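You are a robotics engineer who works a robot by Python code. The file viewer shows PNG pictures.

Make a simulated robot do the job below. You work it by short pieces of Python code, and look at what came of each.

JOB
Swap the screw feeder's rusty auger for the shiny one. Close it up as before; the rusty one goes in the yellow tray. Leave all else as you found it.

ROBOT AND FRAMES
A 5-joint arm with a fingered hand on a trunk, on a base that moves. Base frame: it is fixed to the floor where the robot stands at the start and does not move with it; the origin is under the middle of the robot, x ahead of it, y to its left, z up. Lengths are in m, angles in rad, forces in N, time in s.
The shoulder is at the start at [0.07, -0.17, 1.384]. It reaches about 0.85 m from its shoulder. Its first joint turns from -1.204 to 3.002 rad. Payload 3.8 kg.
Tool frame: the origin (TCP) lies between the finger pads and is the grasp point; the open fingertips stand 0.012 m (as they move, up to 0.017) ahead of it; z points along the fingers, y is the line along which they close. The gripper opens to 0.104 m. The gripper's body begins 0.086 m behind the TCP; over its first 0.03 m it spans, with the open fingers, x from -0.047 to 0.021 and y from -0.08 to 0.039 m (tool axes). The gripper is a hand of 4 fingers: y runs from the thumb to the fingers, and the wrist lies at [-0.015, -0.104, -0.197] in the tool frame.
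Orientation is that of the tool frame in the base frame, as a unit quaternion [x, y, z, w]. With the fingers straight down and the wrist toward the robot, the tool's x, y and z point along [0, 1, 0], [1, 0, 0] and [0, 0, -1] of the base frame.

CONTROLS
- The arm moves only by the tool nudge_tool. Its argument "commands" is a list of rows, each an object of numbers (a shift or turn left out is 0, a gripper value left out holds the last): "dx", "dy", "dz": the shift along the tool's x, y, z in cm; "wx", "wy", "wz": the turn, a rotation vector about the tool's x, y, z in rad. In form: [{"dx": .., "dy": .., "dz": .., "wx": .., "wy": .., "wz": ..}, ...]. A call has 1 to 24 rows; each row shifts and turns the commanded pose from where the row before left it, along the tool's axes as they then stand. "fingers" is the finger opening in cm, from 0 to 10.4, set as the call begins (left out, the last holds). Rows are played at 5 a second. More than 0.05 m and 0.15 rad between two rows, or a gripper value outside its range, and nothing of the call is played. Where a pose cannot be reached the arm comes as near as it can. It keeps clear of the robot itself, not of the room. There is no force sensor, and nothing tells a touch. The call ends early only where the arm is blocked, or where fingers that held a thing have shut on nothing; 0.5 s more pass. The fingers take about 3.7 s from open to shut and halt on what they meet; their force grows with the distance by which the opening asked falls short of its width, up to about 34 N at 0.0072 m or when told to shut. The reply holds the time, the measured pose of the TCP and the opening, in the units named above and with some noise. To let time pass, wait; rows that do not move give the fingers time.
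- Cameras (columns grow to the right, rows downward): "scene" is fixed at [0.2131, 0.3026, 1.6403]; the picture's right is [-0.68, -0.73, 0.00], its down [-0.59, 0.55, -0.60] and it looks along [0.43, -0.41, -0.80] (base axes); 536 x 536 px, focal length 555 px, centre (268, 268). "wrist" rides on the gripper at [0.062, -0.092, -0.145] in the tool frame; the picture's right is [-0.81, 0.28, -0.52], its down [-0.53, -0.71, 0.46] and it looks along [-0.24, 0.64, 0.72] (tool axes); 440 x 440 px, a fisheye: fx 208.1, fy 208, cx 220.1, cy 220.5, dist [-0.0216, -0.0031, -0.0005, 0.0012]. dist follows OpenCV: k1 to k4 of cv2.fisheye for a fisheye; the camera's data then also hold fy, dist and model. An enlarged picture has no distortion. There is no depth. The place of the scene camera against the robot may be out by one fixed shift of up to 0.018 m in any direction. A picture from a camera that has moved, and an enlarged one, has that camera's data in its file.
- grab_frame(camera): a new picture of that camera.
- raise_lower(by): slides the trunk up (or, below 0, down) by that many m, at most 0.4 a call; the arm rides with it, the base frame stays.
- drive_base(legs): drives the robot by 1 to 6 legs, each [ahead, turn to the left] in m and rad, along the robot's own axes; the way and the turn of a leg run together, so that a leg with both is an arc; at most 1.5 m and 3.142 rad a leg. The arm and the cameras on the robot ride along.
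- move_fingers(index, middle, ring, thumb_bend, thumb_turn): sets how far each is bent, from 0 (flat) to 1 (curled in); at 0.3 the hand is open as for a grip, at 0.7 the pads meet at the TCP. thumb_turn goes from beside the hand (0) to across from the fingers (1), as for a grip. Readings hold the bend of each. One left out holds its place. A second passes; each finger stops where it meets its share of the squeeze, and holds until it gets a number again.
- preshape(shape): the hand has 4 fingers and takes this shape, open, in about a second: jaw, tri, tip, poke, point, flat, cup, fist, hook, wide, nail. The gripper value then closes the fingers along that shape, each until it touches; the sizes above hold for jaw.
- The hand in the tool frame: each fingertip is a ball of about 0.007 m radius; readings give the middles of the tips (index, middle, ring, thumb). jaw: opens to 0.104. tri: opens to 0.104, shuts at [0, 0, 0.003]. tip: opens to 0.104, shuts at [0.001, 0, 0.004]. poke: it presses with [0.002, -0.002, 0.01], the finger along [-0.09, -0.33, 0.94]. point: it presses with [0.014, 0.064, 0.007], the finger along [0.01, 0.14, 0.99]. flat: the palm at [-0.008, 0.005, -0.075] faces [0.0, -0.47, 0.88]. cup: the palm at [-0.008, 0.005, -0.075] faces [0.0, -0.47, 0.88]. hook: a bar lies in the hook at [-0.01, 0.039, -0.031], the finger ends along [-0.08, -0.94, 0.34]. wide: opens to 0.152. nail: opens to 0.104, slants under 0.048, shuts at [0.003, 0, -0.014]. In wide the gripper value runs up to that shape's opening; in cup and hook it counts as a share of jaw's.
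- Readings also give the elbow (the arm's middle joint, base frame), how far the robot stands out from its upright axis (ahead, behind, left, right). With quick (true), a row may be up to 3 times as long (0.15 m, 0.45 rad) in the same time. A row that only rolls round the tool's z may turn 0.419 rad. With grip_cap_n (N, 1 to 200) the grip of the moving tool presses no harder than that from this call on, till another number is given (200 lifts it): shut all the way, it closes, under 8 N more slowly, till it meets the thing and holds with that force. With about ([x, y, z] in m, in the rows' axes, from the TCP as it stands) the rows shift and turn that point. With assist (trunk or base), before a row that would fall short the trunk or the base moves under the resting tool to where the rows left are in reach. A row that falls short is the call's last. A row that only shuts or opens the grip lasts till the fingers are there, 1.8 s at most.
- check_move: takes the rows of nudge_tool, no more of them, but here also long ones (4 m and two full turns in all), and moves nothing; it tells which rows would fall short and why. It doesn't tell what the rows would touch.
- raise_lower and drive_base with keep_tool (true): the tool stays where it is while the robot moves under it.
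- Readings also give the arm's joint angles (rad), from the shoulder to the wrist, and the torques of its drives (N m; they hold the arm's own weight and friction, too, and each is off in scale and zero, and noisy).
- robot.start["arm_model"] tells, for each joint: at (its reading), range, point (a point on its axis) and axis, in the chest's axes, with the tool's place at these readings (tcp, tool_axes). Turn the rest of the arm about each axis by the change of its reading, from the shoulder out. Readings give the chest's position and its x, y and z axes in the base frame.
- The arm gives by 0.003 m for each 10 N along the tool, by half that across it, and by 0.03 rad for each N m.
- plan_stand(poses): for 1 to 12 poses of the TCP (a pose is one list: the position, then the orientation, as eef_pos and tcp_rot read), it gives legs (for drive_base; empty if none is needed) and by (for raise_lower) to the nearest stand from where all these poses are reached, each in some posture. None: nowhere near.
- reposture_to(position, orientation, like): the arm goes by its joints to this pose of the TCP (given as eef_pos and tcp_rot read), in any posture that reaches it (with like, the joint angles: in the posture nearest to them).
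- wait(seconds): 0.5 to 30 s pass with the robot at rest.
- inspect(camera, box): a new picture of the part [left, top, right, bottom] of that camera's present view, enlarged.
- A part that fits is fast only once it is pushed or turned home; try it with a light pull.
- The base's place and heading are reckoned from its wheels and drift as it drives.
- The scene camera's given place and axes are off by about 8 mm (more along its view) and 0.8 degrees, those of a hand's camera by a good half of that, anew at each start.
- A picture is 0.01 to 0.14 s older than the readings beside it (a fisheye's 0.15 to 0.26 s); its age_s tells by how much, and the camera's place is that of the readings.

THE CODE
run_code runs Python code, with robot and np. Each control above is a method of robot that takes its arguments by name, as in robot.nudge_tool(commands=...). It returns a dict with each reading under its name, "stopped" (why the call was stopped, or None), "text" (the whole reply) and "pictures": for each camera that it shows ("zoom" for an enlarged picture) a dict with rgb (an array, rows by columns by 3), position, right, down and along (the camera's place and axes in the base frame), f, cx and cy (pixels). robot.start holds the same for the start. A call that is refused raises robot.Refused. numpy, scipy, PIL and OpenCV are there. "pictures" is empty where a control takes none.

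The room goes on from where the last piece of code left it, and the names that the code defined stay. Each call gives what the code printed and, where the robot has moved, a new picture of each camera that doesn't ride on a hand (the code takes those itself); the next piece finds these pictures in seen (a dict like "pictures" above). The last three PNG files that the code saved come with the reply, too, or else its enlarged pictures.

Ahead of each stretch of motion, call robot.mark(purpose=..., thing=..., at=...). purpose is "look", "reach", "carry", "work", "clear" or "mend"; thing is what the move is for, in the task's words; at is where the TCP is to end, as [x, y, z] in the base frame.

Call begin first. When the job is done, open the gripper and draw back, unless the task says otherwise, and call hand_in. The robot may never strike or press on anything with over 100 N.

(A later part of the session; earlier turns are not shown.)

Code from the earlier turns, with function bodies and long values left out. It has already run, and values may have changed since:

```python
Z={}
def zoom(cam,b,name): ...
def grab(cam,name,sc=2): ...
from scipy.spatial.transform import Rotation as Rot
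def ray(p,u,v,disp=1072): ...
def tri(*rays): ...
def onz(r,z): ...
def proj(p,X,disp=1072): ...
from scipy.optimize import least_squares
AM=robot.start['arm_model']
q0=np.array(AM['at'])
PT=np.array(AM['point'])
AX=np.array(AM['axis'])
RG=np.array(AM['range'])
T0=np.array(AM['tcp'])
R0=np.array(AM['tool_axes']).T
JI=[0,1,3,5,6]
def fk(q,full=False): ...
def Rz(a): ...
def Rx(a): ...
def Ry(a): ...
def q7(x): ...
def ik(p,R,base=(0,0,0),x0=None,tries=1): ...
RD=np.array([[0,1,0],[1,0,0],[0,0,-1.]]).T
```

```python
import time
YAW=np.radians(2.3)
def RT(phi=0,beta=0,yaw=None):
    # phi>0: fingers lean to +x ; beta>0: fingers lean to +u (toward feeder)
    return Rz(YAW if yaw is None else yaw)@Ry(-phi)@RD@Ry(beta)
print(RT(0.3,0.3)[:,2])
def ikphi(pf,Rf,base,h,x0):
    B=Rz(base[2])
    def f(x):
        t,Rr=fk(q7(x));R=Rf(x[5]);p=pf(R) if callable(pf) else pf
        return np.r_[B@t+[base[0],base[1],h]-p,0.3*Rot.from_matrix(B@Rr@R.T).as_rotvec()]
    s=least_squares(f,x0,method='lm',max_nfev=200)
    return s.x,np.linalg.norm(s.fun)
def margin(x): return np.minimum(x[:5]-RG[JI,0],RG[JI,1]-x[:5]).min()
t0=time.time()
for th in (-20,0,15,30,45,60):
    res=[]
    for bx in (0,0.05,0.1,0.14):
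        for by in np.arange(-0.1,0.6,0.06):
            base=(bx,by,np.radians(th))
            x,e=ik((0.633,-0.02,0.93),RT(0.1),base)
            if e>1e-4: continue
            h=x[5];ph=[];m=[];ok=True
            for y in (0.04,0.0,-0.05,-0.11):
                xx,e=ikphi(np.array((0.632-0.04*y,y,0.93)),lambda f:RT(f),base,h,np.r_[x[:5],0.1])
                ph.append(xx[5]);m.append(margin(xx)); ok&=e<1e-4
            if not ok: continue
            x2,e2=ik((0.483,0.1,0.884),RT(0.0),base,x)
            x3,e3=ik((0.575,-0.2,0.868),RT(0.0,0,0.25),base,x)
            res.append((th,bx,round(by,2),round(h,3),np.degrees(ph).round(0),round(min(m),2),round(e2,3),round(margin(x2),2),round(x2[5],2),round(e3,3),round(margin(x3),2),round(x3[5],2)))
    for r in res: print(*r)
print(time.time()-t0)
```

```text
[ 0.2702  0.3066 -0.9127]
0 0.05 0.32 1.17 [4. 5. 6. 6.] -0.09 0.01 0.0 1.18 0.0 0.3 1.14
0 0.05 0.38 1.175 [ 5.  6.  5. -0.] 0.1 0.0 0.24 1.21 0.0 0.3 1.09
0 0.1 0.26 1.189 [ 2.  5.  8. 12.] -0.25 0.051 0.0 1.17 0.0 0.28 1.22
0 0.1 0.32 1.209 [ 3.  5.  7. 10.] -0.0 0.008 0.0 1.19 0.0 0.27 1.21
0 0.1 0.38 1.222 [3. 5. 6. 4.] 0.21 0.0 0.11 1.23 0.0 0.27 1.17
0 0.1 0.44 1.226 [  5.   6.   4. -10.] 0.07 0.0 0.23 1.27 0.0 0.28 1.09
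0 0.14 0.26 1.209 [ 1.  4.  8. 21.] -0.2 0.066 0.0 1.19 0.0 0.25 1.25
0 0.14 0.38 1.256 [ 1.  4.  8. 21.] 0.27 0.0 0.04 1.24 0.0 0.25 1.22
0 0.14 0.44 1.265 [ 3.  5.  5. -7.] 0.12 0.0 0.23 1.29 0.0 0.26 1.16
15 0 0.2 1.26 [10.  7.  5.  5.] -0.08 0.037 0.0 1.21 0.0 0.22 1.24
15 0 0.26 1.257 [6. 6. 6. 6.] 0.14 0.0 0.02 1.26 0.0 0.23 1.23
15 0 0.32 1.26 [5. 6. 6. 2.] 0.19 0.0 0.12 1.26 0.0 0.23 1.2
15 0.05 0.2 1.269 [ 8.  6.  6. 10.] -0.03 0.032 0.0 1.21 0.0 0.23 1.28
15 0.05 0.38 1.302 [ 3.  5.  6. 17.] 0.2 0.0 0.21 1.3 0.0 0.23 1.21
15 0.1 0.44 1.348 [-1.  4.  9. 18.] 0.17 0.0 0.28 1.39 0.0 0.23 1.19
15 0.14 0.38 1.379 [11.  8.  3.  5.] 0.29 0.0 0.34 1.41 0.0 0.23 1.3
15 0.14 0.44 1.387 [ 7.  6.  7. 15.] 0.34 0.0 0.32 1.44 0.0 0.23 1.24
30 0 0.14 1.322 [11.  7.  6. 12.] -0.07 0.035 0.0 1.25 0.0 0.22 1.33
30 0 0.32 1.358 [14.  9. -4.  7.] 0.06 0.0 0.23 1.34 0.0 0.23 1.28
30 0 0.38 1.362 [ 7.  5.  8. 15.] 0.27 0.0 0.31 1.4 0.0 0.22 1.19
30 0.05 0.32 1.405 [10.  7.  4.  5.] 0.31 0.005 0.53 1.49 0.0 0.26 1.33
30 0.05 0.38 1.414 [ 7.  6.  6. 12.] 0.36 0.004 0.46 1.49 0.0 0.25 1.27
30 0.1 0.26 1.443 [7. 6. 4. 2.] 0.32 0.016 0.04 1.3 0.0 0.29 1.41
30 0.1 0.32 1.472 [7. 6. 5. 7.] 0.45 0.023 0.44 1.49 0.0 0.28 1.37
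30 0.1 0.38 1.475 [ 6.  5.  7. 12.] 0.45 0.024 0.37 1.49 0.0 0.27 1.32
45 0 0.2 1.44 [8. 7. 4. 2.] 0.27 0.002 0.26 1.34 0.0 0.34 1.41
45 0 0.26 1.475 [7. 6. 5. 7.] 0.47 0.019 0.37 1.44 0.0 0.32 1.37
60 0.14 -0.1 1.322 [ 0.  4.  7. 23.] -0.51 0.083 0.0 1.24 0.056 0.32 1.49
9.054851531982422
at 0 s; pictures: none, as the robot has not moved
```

```python
print('guard',onz(ray('w1',180,392),.851),onz(ray('w1',95,340),.851),onz(ray('w1',490,440),.86))
def line(y): return np.array((0.632-0.04*y,y,0.93))
t0=time.time();RES=[]
for th in (5,15,25,35):
  for bx in (-0.05,0,0.05,0.1):
    for by in np.arange(0.16,0.45,0.04):
      for ph in (0.05,0.25):
        base=(bx,by,np.radians(th))
        x,e=ik(line(-0.045),RT(ph),base)
        if e>1e-4: continue
        xa,ea=ik(line(0.02),RT(ph),base,x);xb,eb=ik(line(-0.11),RT(ph),base,x)
        if max(ea,eb)>1e-4: continue
        xp,_=ik(line(-0.045),RT(ph+0.02),base,x)
        dH=(xp[5]-x[5])/0.02
        rng=np.ptp([xa[5],x[5],xb[5]])
        x2,e2=ik((0.483,0.1,0.884),RT(0.0),base,x)
        xc,ec=ik((0.63,0.046,0.975),RT(0.0,0.15),base,x)
        if e2>1e-4 or ec>1e-4: continue
        RES.append((rng/abs(dH),th,bx,round(by,2),ph,round(x[5],3),round((xa[5]-x[5])*1e3,1),round((xb[5]-x[5])*1e3,1),round(dH,3),round(min(margin(xa),margin(xb),margin(x)),2),round(margin(x2),2),round(x2[5],3),round(margin(xc),2),round(xc[5],3)))
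for r in sorted(RES)[:40]: print(round(np.degrees(r[0]),1),*r[1:])
print(time.time()-t0)
```

```text
guard [0.6965 0.4317 0.851 ] [0.6909 0.4588 0.851 ] [0.828  0.4208 0.86  ]
0.8 15 -0.05 0.28 0.25 1.186 0.4 -3.1 -0.272 0.26 0.03 1.264 0.15 1.246
1.0 5 0.05 0.32 0.05 1.234 -4.1 -3.7 -0.248 0.13 0.12 1.214 0.13 1.238
1.7 15 0 0.28 0.05 1.27 2.1 -4.8 -0.227 0.13 0.06 1.254 0.23 1.285
2.0 25 0.05 0.36 0.25 1.419 -1.8 -20.2 0.564 0.57 0.33 1.391 0.22 1.403
2.4 35 -0.05 0.32 0.25 1.373 -10.7 -18.3 0.44 0.52 0.2 1.355 0.17 1.382
2.6 35 -0.05 0.24 0.05 1.343 -3.1 -2.2 -0.069 0.06 0.02 1.31 0.13 1.371
2.7 15 -0.05 0.32 0.25 1.186 0.1 -10.4 -0.222 0.34 0.09 1.26 0.23 1.249
2.9 15 0.1 0.4 0.25 1.37 -9.3 -15.0 0.294 0.51 0.27 1.364 0.24 1.381
3.1 25 0 0.36 0.25 1.342 -12.2 -13.6 0.249 0.48 0.21 1.337 0.2 1.366
3.3 25 0 0.28 0.05 1.326 -6.3 -0.2 -0.111 0.12 0.1 1.282 0.18 1.352
3.3 5 0.05 0.36 0.05 1.234 -0.5 -12.0 -0.21 0.24 0.2 1.232 0.24 1.251
3.3 35 -0.05 0.28 0.25 1.368 -28.6 -0.6 0.494 0.47 0.12 1.327 0.16 1.378
3.5 5 0 0.36 0.25 1.136 -0.6 -15.7 -0.261 0.25 0.19 1.225 0.12 1.194
3.5 25 0.05 0.28 0.25 1.404 -61.0 10.8 1.167 0.54 0.68 1.487 0.2 1.377
3.6 15 0.05 0.32 0.05 1.303 -8.9 -0.1 -0.142 0.18 0.15 1.258 0.23 1.326
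3.6 5 0.1 0.36 0.05 1.274 -10.4 -2.1 -0.164 0.26 0.08 1.24 0.3 1.293
4.1 15 0 0.32 0.05 1.269 2.2 -10.7 -0.182 0.16 0.12 1.26 0.23 1.292
4.5 15 0.05 0.28 0.05 1.298 -9.3 6.1 -0.196 0.16 0.07 1.239 0.23 1.314
4.5 5 0.05 0.36 0.25 1.194 -14.2 -0.7 -0.179 0.42 0.2 1.232 0.24 1.251
4.6 15 0.1 0.36 0.25 1.365 -27.8 -0.3 0.347 0.51 0.24 1.318 0.24 1.37
4.6 35 0 0.32 0.05 1.387 -6.7 -11.8 0.146 0.21 0.43 1.44 0.21 1.42
5.4 15 0.05 0.36 0.05 1.306 -4.7 -9.0 -0.094 0.2 0.2 1.288 0.23 1.336
5.7 5 0.1 0.4 0.05 1.276 -3.7 -12.5 -0.126 0.26 0.22 1.274 0.29 1.305
5.9 5 0.05 0.4 0.25 1.198 -6.5 -14.0 -0.136 0.46 0.21 1.254 0.31 1.259
6.4 25 0.05 0.4 0.25 1.412 12.9 -33.4 0.415 0.55 0.35 1.426 0.23 1.409
6.7 5 0.05 0.32 0.25 1.185 -18.0 9.1 -0.231 0.29 0.12 1.214 0.13 1.238
6.8 25 -0.05 0.28 0.05 1.294 5.4 -11.8 -0.143 0.08 0.04 1.289 0.16 1.321
6.9 15 0 0.36 0.25 1.241 -9.9 -7.5 -0.083 0.4 0.16 1.276 0.23 1.297
6.9 25 0 0.32 0.25 1.335 -26.4 2.3 0.239 0.45 0.17 1.306 0.19 1.36
7.0 35 -0.05 0.36 0.25 1.368 7.6 -36.4 0.36 0.51 0.25 1.385 0.19 1.382
7.2 15 0 0.28 0.25 1.225 -14.7 11.6 -0.209 0.35 0.06 1.254 0.23 1.285
7.4 35 -0.05 0.24 0.25 1.351 -38.6 17.5 0.434 0.39 0.02 1.31 0.13 1.371
7.5 15 -0.05 0.28 0.05 1.236 13.1 -17.3 -0.231 0.1 0.03 1.264 0.15 1.246
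7.7 15 0 0.32 0.25 1.235 -14.9 4.0 -0.141 0.38 0.12 1.26 0.23 1.292
8.0 15 0.05 0.4 0.25 1.304 -9.7 -14.4 0.104 0.46 0.22 1.32 0.24 1.343
8.1 25 0.05 0.36 0.05 1.37 -7.1 -11.0 0.078 0.23 0.33 1.391 0.22 1.403
8.2 35 0 0.28 0.05 1.384 -14.0 0.0 0.098 0.17 0.27 1.352 0.19 1.41
8.3 35 0 0.36 0.25 1.451 33.8 -44.1 0.539 0.61 0.47 1.477 0.22 1.426
8.5 15 0.1 0.44 0.25 1.366 6.3 -29.7 0.242 0.5 0.28 1.393 0.24 1.386
8.6 25 0 0.32 0.05 1.329 -3.8 -8.2 -0.055 0.15 0.17 1.306 0.19 1.36
9.435733318328857
at 0 s; pictures: none, as the robot has not moved
```

```python
zoom('wrist',[0,90,110,200],'w3')
zoom('wrist',[0,170,150,320],'w4')
zoom('scene',[0,396,140,536],'s7');
```

```text
at 0 s; pictures: w3.png, w4.png, s7.png
```

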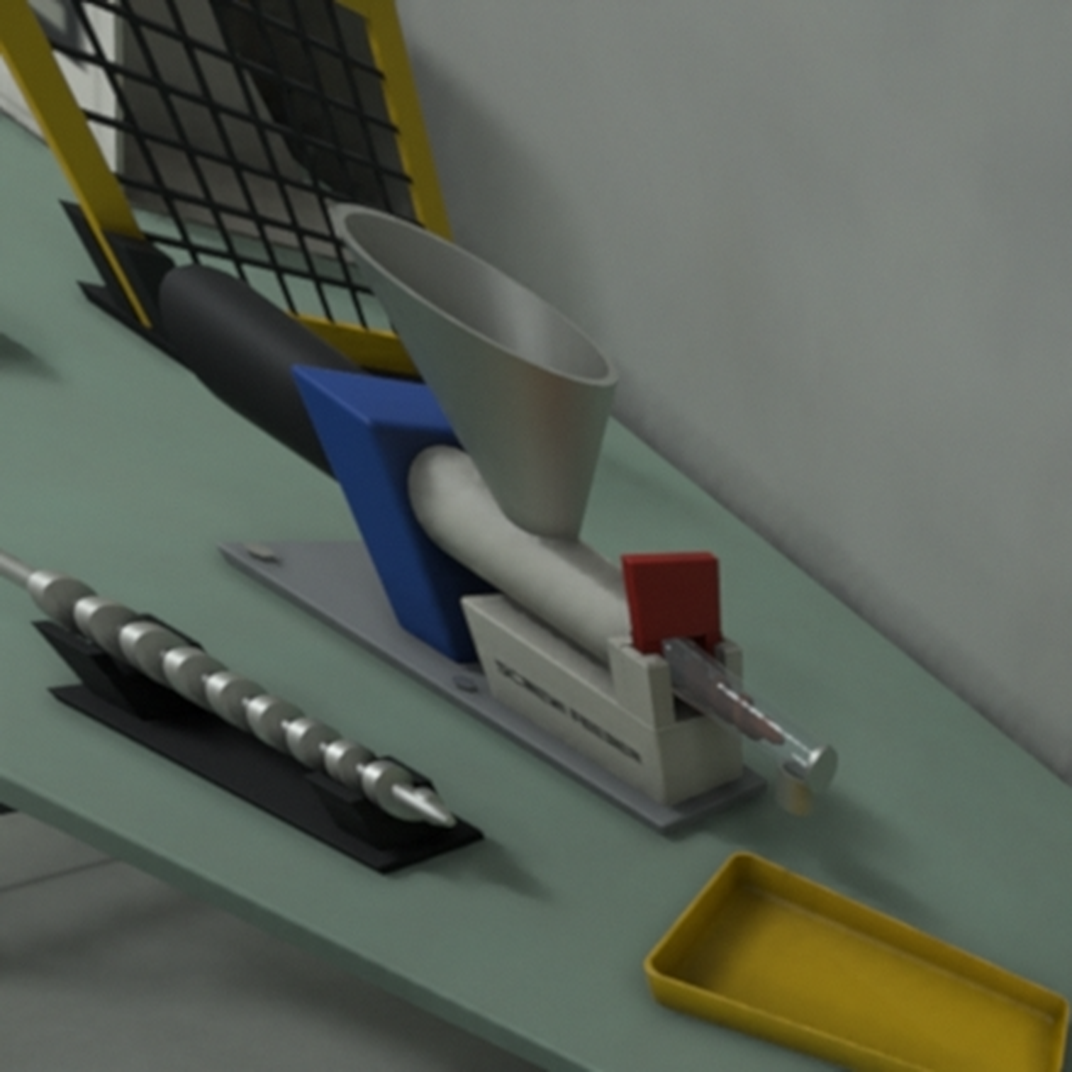

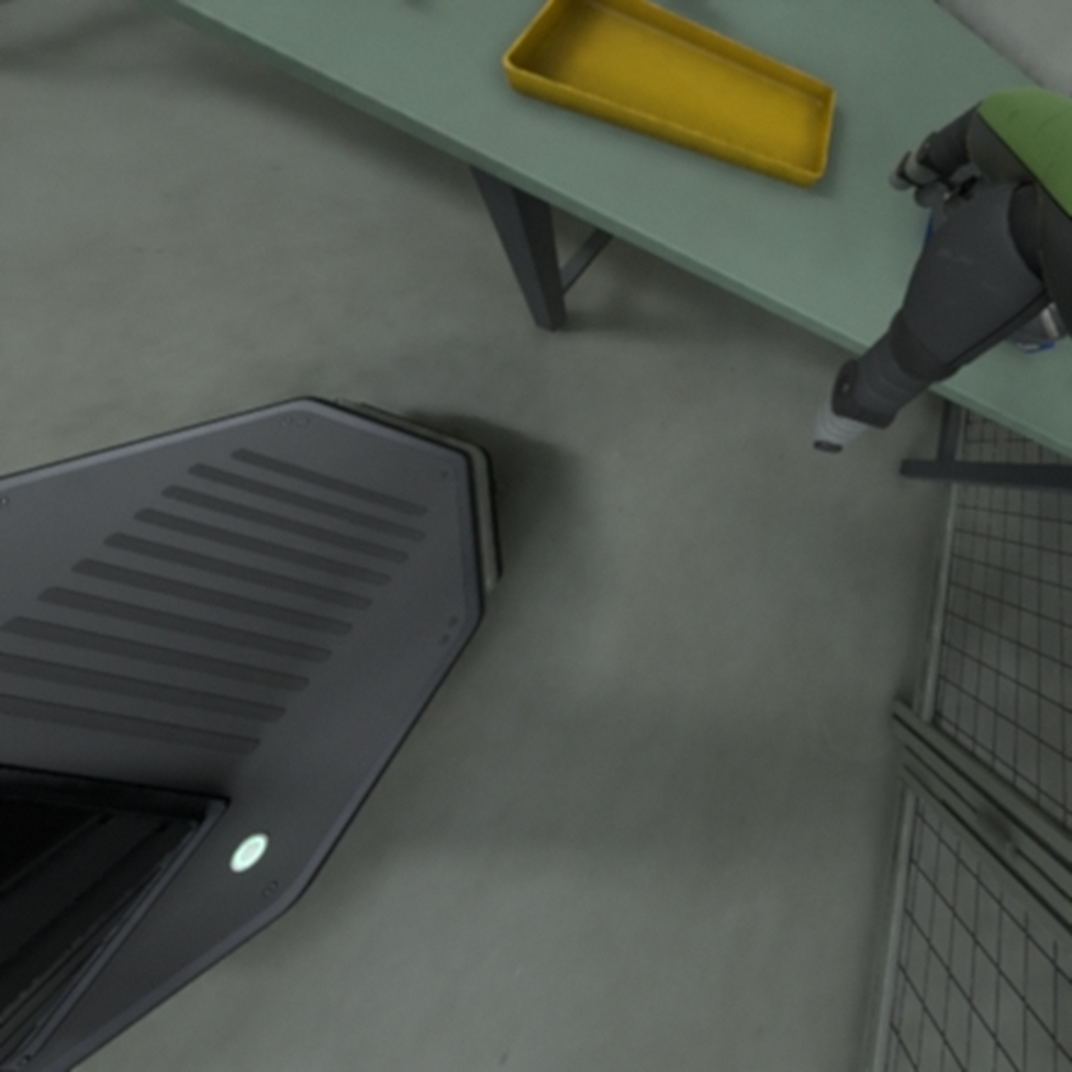

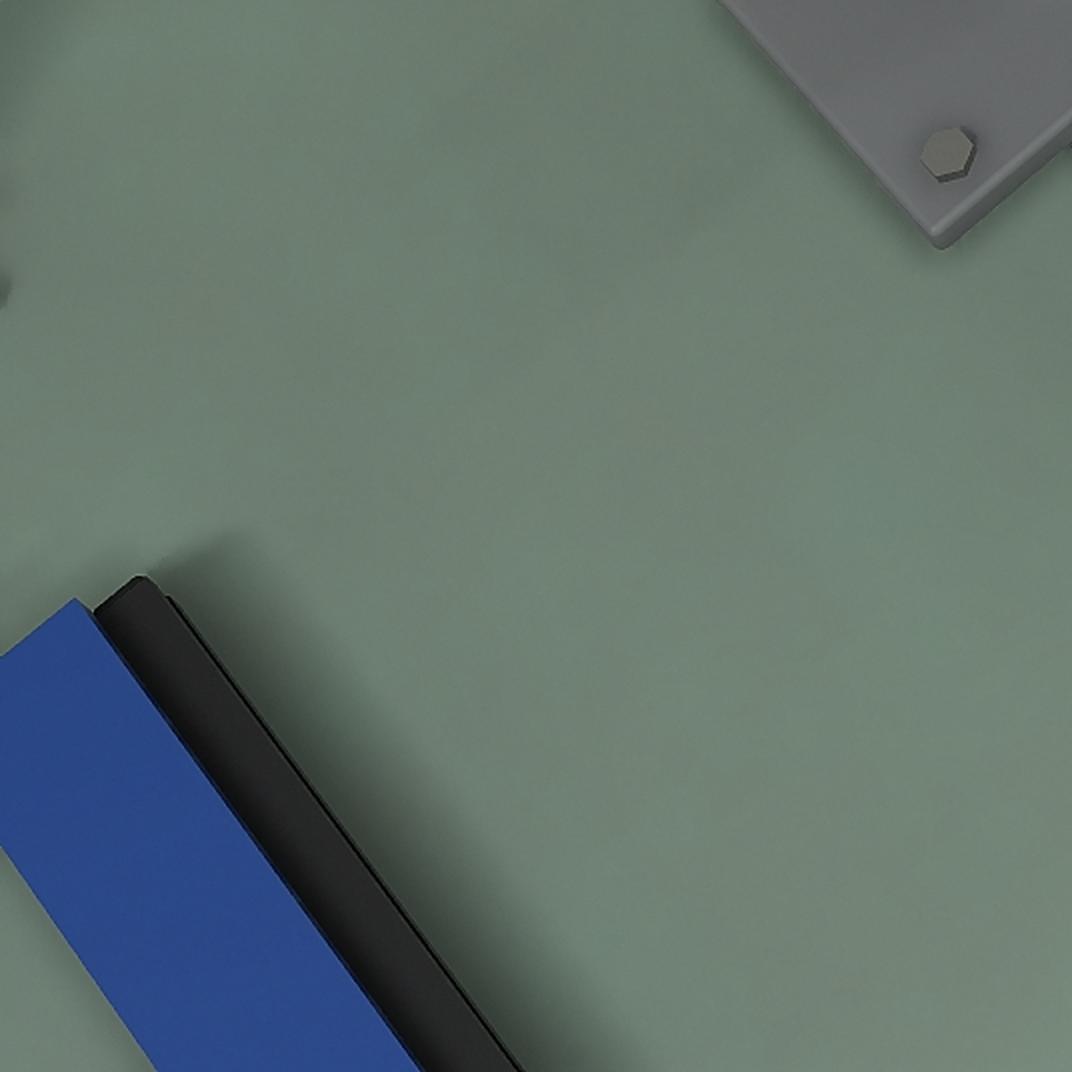

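```python
zoom('wrist',[0,290,150,440],'w5')
for a in [(0,0),(0,1071),(500,1071),(1071,1071)]: print(a,onz(ray('w5',*a),0))
RES=[]
for th in (5,8,11,14):
  for bx in (-0.02,0.0,0.02,0.04):
    for by in (0.28,0.30,0.32,0.34):
      for ph in (0.1,0.2):
        base=(bx,by,np.radians(th))
        x,e=ik(line(-0.045),RT(ph),base)
        if e>1e-4: continue
        xa,ea=ik(line(0.02),RT(ph),base,x);xb,eb=ik(line(-0.11),RT(ph),base,x)
        if max(ea,eb)>1e-4: continue
        xp,_=ik(line(-0.045),RT(ph+0.02),base,x)
        dH=(xp[5]-x[5])/0.02
        rng=np.ptp([xa[5],x[5],xb[5]])
        x2,e2=ik((0.483,0.1,0.884),RT(0.0),base,x)
        xc,ec=ik((0.63,0.046,0.975),RT(0.0,0.1),base,x)
        if e2>1e-4 or ec>1e-4: continue
        RES.append((rng/abs(dH),th,bx,round(by,2),ph,round(x[5],3),round((xa[5]-x[5])*1e3,1),round((xb[5]-x[5])*1e3,1),round(dH,3),round(min(margin(xa),margin(xb),margin(x)),2),round(margin(x2),2),round(x2[5],3),round(margin(xc),2),round(xc[5],3),x[:5].round(2)))
for r in sorted(RES,key=lambda r:r[0])[:30]: print(round(np.degrees(r[0]),1),*r[1:])
```

```text
(0, 0) [0.1815 0.5222 0.    ]
(0, 1071) [-0.3136 -0.0933  0.    ]
(500, 1071) [-0.3121 -0.3984  0.    ]
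(1071, 1071) [-0.3096 -0.9165  0.    ]
0.4 14 0.0 0.28 0.1 1.252 -0.6 -1.8 -0.24 0.18 0.07 1.252 0.17 1.292 [-0.93  2.16  1.65 -0.24  2.31]
0.6 8 0.02 0.3 0.1 1.223 -2.1 -3.0 -0.262 0.13 0.04 1.227 0.08 1.257 [-0.88  2.26  1.68 -0.2   2.33]
0.8 14 -0.02 0.28 0.2 1.214 -3.0 0.7 -0.256 0.26 0.05 1.256 0.14 1.28 [-0.83  2.12  1.67 -0.28  2.27]
0.9 11 0.02 0.28 0.1 1.244 -3.0 1.0 -0.256 0.17 0.03 1.238 0.12 1.28 [-0.91  2.21  1.72 -0.28  2.32]
0.9 11 0.02 0.3 0.1 1.245 -3.7 -1.3 -0.233 0.22 0.12 1.238 0.17 1.284 [-0.9   2.16  1.68 -0.23  2.27]
0.9 14 -0.02 0.3 0.2 1.216 -3.8 -2.0 -0.23 0.29 0.09 1.255 0.19 1.282 [-0.82  2.08  1.63 -0.23  2.22]
1.0 11 -0.02 0.3 0.2 1.19 -0.8 -4.6 -0.266 0.21 0.07 1.244 0.1 1.256 [-0.81  2.19  1.63 -0.2   2.29]
1.1 8 0.0 0.32 0.2 1.181 -3.4 -5.0 -0.26 0.22 0.1 1.231 0.09 1.245 [-0.78  2.19  1.65 -0.17  2.26]
1.1 5 0.04 0.32 0.1 1.214 -5.1 -3.0 -0.256 0.14 0.09 1.215 0.08 1.246 [-0.85  2.26  1.71 -0.18  2.3 ]
1.1 14 0.0 0.3 0.1 1.253 -1.2 -4.3 -0.216 0.2 0.1 1.252 0.19 1.295 [-0.92  2.11  1.6  -0.19  2.27]
1.2 11 0.02 0.32 0.1 1.247 -3.4 -4.5 -0.21 0.23 0.14 1.243 0.22 1.287 [-0.89  2.11  1.63 -0.18  2.23]
1.4 5 0.02 0.32 0.2 1.17 -6.7 -1.9 -0.275 0.16 0.03 1.215 0.03 1.228 [-0.75  2.24  1.72 -0.2   2.27]
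1.4 5 0.02 0.34 0.2 1.172 -5.3 -6.2 -0.254 0.22 0.15 1.221 0.09 1.233 [-0.75  2.2   1.67 -0.14  2.23]
1.5 8 0.02 0.32 0.1 1.223 -1.7 -6.1 -0.241 0.19 0.16 1.23 0.13 1.261 [-0.88  2.21  1.64 -0.15  2.29]
1.5 8 0.04 0.34 0.1 1.24 -4.9 -5.4 -0.204 0.27 0.18 1.237 0.23 1.279 [-0.87  2.11  1.65 -0.16  2.19]
1.5 11 0.0 0.32 0.2 1.209 -5.9 -2.6 -0.223 0.33 0.13 1.244 0.19 1.273 [-0.79  2.08  1.65 -0.21  2.18]
1.6 8 0.04 0.32 0.1 1.239 -6.2 -1.5 -0.226 0.25 0.16 1.229 0.18 1.275 [-0.87  2.16  1.7  -0.21  2.23]
1.6 11 0.0 0.3 0.1 1.232 0.9 -6.1 -0.245 0.19 0.11 1.242 0.13 1.271 [-0.91  2.21  1.61 -0.17  2.33]
1.6 11 0.0 0.3 0.2 1.207 -6.1 0.9 -0.248 0.27 0.11 1.242 0.13 1.271 [-0.8   2.12  1.7  -0.26  2.23]
1.6 14 -0.02 0.32 0.2 1.217 -3.4 -5.8 -0.204 0.31 0.11 1.257 0.19 1.283 [-0.81  2.03  1.58 -0.18  2.18]
1.6 5 0.02 0.32 0.1 1.197 -0.9 -7.7 -0.269 0.09 0.03 1.215 0.03 1.228 [-0.85  2.32  1.64 -0.11  2.35]
1.7 5 0.04 0.34 0.1 1.215 -3.7 -6.9 -0.236 0.2 0.19 1.222 0.13 1.251 [-0.85  2.22  1.66 -0.13  2.25]
1.8 14 0.02 0.32 0.1 1.268 -5.5 -3.1 -0.175 0.22 0.14 1.255 0.2 1.309 [-0.9   2.01  1.62 -0.2   2.16]
1.8 14 0.02 0.3 0.1 1.266 -6.0 0.3 -0.201 0.21 0.11 1.249 0.19 1.306 [-0.91  2.05  1.67 -0.25  2.21]
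1.9 8 0.04 0.3 0.1 1.236 -6.5 1.6 -0.248 0.18 0.08 1.224 0.12 1.27 [-0.88  2.2   1.75 -0.26  2.28]
1.9 11 -0.02 0.32 0.2 1.191 -0.6 -8.2 -0.243 0.27 0.12 1.245 0.15 1.258 [-0.8   2.14  1.58 -0.15  2.25]
2.0 8 0.02 0.34 0.2 1.201 -7.3 -3.9 -0.215 0.33 0.17 1.236 0.18 1.264 [-0.77  2.08  1.67 -0.18  2.15]
2.0 11 0.0 0.34 0.2 1.21 -4.6 -7.1 -0.198 0.34 0.15 1.249 0.22 1.275 [-0.79  2.04  1.6  -0.15  2.14]
2.1 14 0.02 0.28 0.1 1.264 -5.4 2.9 -0.227 0.2 0.08 1.247 0.19 1.303 [-0.92  2.1   1.71 -0.3   2.26]
2.1 8 0.02 0.32 0.2 1.199 -8.6 0.4 -0.238 0.27 0.16 1.23 0.13 1.261 [-0.77  2.12  1.72 -0.24  2.19]
at 0 s; pictures: w5.png
```

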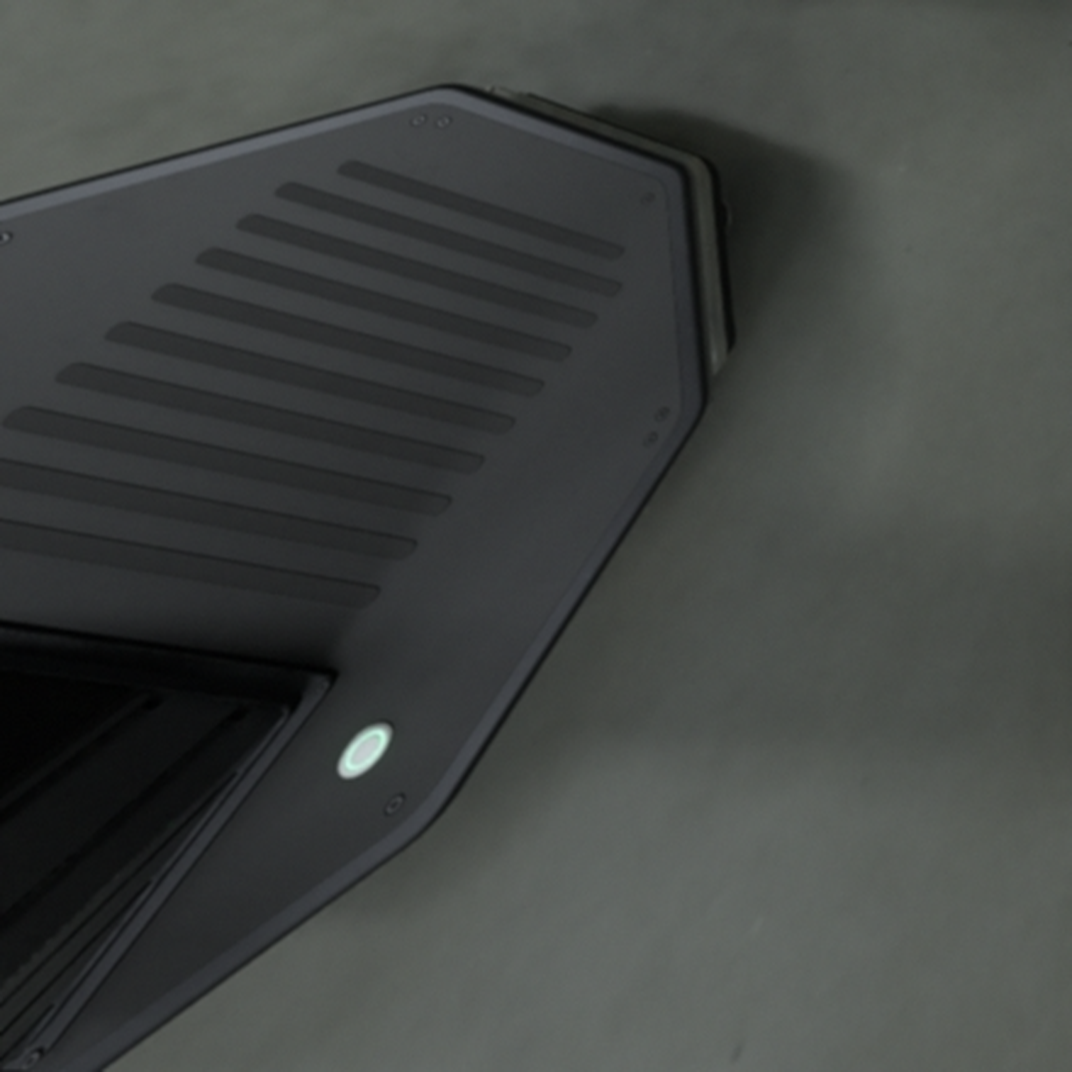

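```python
LOG=[]
def st(r,pr=True):
    global S
    S=r;LOG.append({k:v for k,v in r.items() if k!='pictures'})
    if pr: print('t',r['time_s'],'stop',r['stopped'],'p',r['eef_pos'],'q',r['tcp_rot'],'gap',r['finger_gap'],'\n  j',r['joint angles'],'tq',r['joint torques'],'\n  base',r['robot x, y, heading'],'chest',r['chest position'],'bend',r['bend'])
    return r
robot.mark(purpose='reach',thing='red clip of the screw feeder',at=[0.458,0.092,1.027])
r=st(robot.drive_base(legs=[[0,-1.615],[-0.318,0],[0,1.807]]))
print(r['text'])
w=grab('wrist','w10')
```

```text
t 10.4 stop None p [0.4649, 0.0952, 1.0279] q [0.633, 0.774, 0.0, 0.0] gap 0.1037 
  j [-0.925, 2.053, 0.0, 2.32, 0.0, -0.749, 2.053] tq [8.05, 4.66, 0.19, 1.54, -0.09, -0.38, 0.1] 
  base [0.0149, 0.3129, 0.198] chest [0.0193, 0.3131, 1.3838] bend [0.3, 0.3, 0.3, 0.3, 0.97]
time_s: 10.4
eef_pos: [0.4649, 0.0952, 1.0279]
tcp_rot: [0.633, 0.774, 0.0, 0.0]
finger_gap: 0.1037
shape: jaw
bend: [0.3, 0.3, 0.3, 0.3, 0.97]
fingertips: [[0.0054, 0.0584, 0.0026], [-0.011, 0.0587, 0.0039], [-0.0274, 0.0591, 0.0001], [0.0001, -0.0588, 0.0024]]
joint angles: [-0.925, 2.053, 0.0, 2.32, 0.0, -0.749, 2.053]
joint torques: [8.05, 4.66, 0.19, 1.54, -0.09, -0.38, 0.1]
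elbow: [0.326, -0.1053, 1.4553]
trunk travel left (down, up): [-0.836, 0.104]
robot x, y, heading: [0.0149, 0.3129, 0.198]
stands out: [0.468, 0.272, 0.309, 0.551]
chest position: [0.0193, 0.3131, 1.3838]
chest axes: [[0.9798, 0.2001, -0.0002], [-0.2001, 0.9798, 0.0001], [0.0002, 0.0, 1.0]]
at 10 s; pictures: scene, w10.png
```

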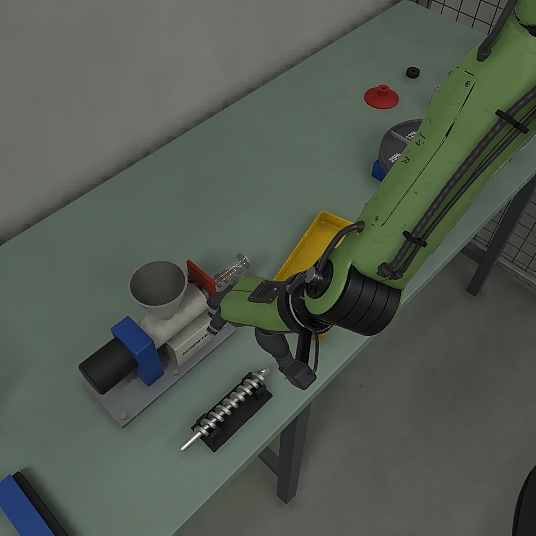

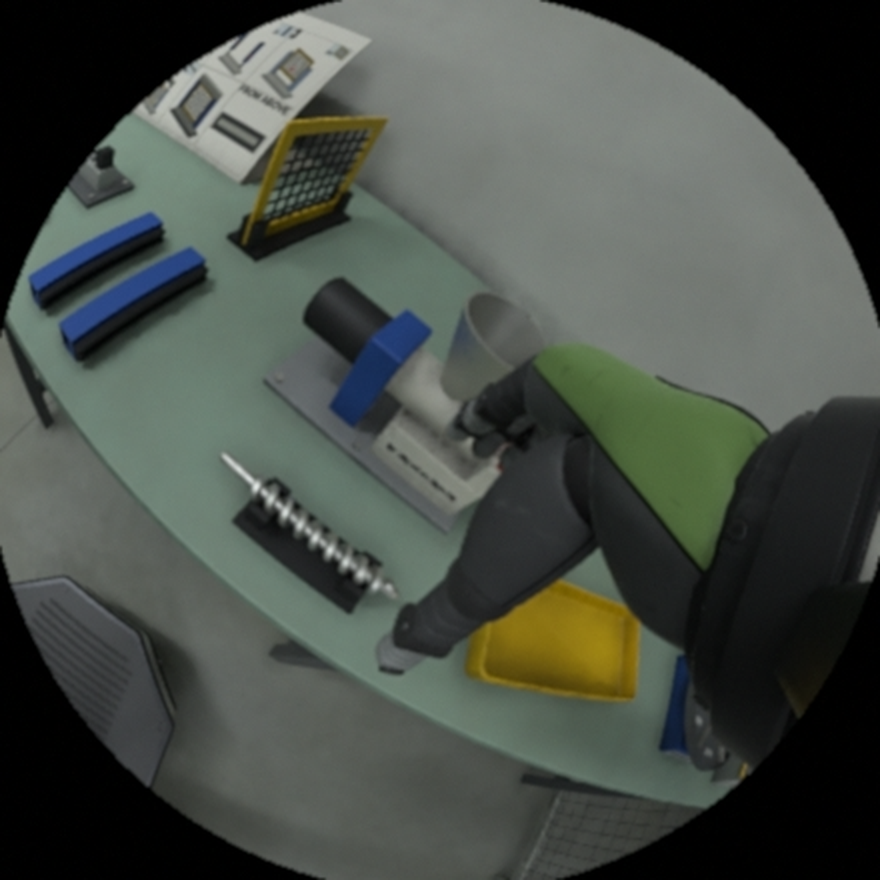

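```python
POSE={}
def cur():
    return np.array(S['eef_pos']),Rot.from_quat(S['tcp_rot']).as_matrix()
_zoom=zoom
def zoom(cam,b,name):
    p=_zoom(cam,[int(round(v)) for v in b],name);POSE[name]=dict(LOG[-1]);return p
for n,b in dict(w11=[120,130,220,230],w12=[165,180,260,275],w13=[105,215,205,315]).items():
    p=zoom('wrist',b,n); print({k:v for k,v in p.items() if k!='rgb'})
p,R=cur()
w=Z['w11'];print(R.T@(w['position']-p),R.T@w['right'],R.T@w['down'],R.T@w['along'])
p=np.array(robot.start['eef_pos']);R=Rot.from_quat(robot.start['tcp_rot']).as_matrix()
w=Z['w1'];print(R.T@(w['position']-p),R.T@w['right'],R.T@w['down'],R.T@w['along'])
```

```text
{'position': array([0.361 , 0.1386, 1.1725]), 'right': array([ 0.4316, -0.7394,  0.5167]), 'down': array([-0.5927, -0.6643, -0.4555]), 'along': array([ 0.68  , -0.1096, -0.725 ]), 'f': 773.2, 'cx': 440.4, 'cy': 399.9, 'age_s': 0.252}
{'position': array([0.361 , 0.1386, 1.1725]), 'right': array([ 0.4316, -0.7394,  0.5167]), 'down': array([-0.5927, -0.6643, -0.4555]), 'along': array([ 0.68  , -0.1096, -0.725 ]), 'f': 919.3, 'cx': 256.3, 'cy': 186.3, 'age_s': 0.252}
{'position': array([0.361 , 0.1386, 1.1725]), 'right': array([ 0.4316, -0.7394,  0.5167]), 'down': array([-0.5927, -0.6643, -0.4555]), 'along': array([ 0.68  , -0.1096, -0.725 ]), 'f': 720.0, 'cx': 492.4, 'cy': 28.2, 'age_s': 0.252}
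[ 0.0632 -0.0932 -0.1446] [-0.8103  0.2763 -0.5167] [-0.5335 -0.7127  0.4555] [-0.2424  0.6447  0.725 ]
[ 0.0631 -0.092  -0.1453] [-0.8099  0.2739 -0.5187] [-0.5331 -0.7126  0.4562] [-0.2447  0.6459  0.7231]
at 10 s; pictures: w11.png, w12.png, w13.png
```

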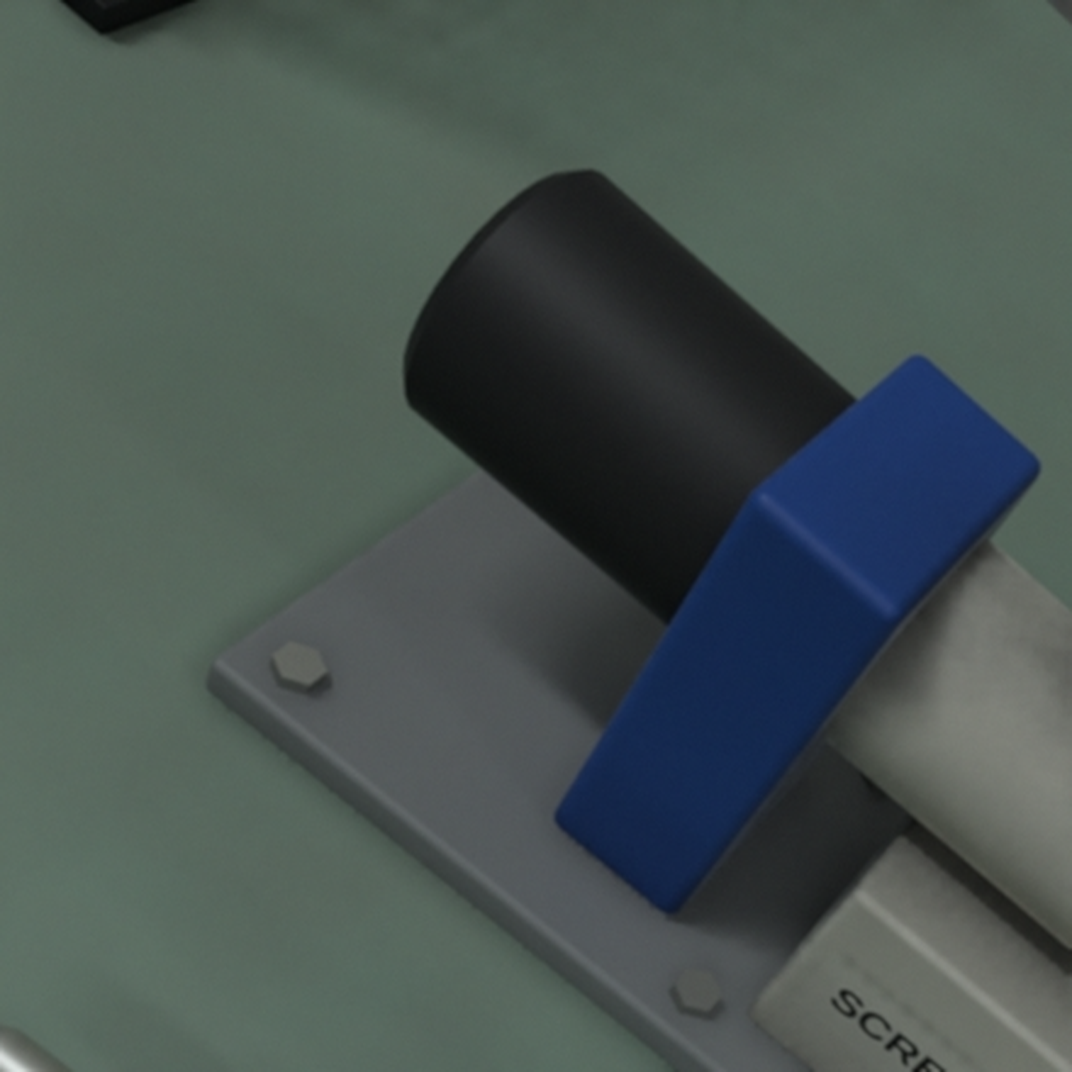

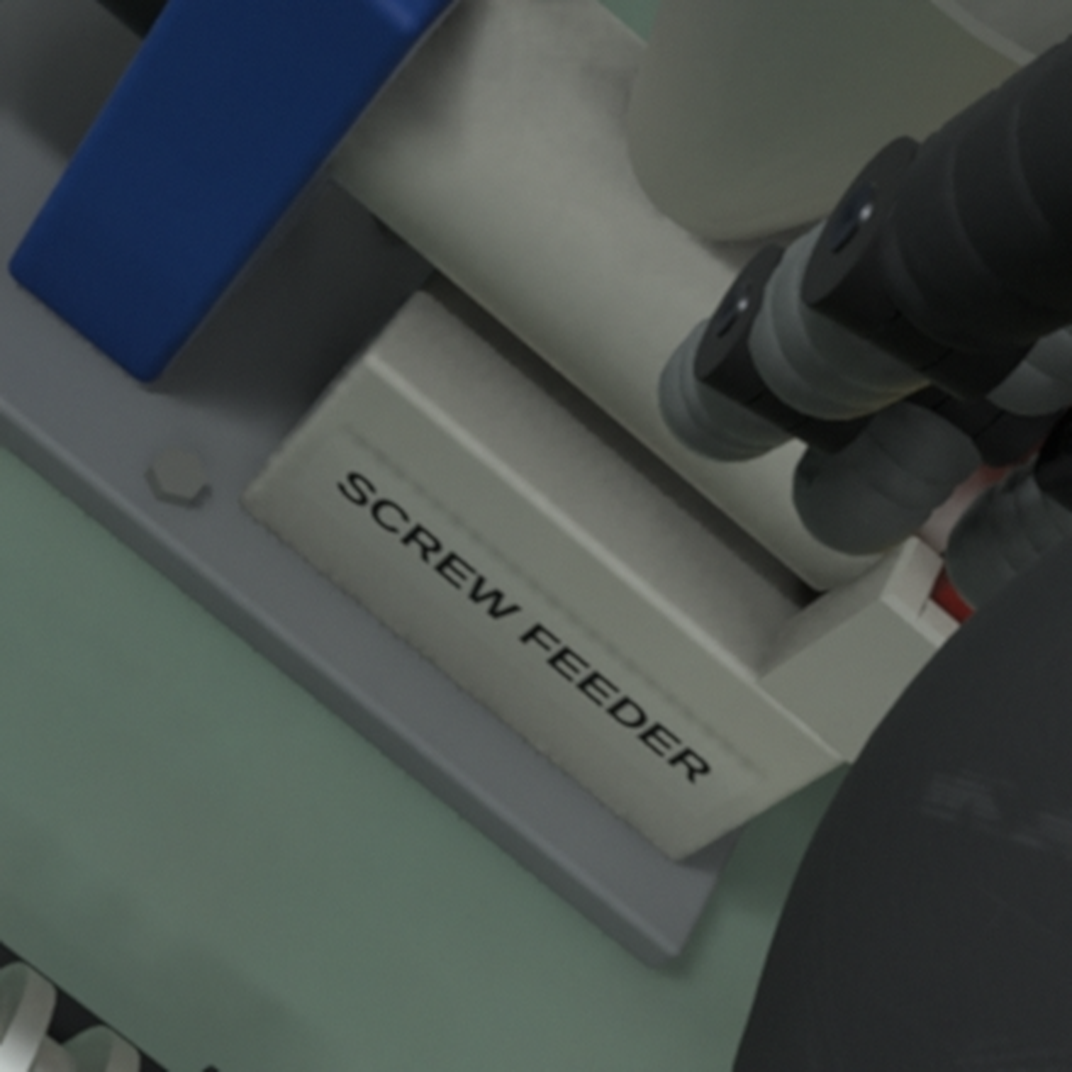

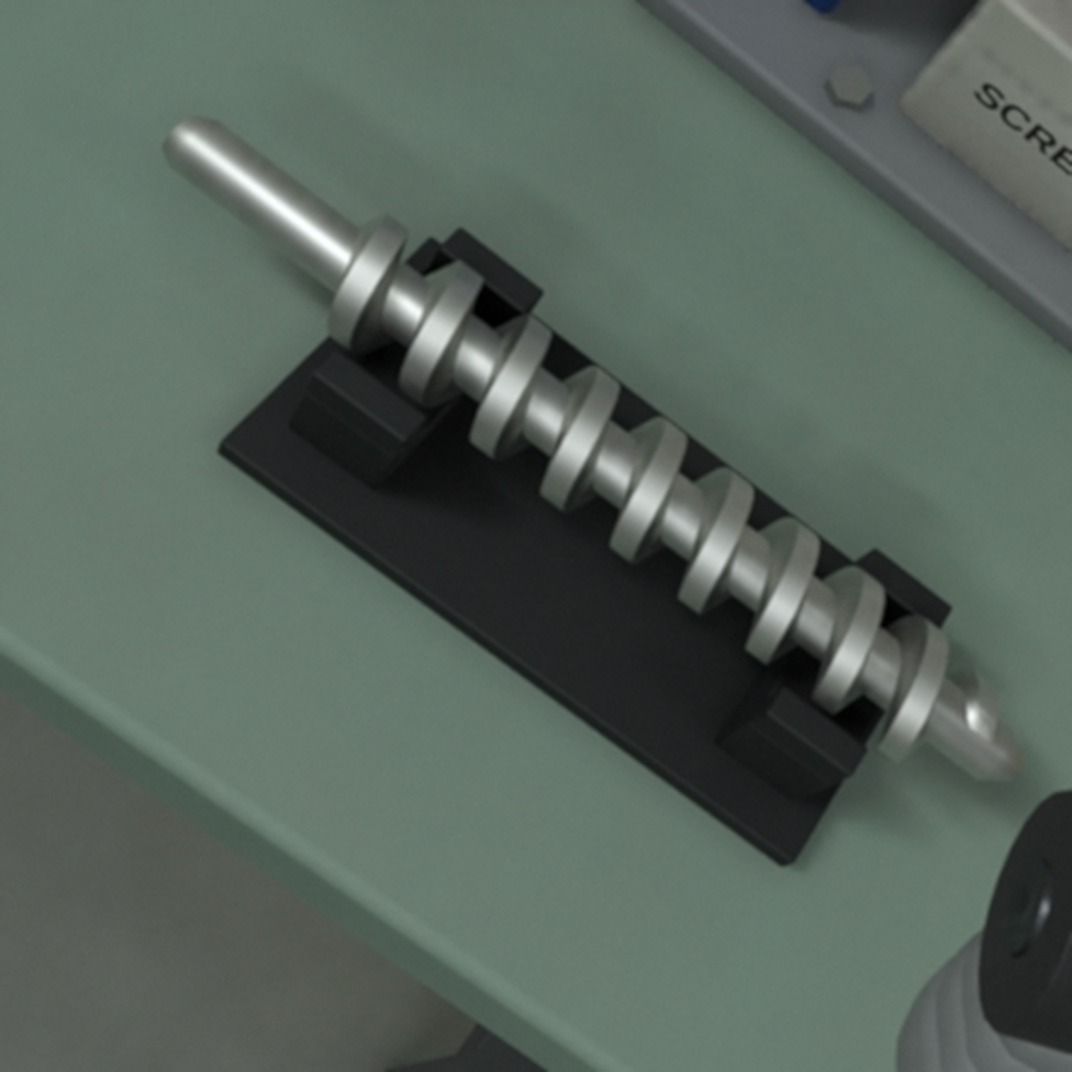

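```python
zoom('scene',[100,345,190,435],'s11')
zoom('scene',[90,295,180,385],'s12')
zoom('scene',[195,290,305,400],'s13');
```

```text
at 10 s; pictures: s11.png, s12.png, s13.png
```

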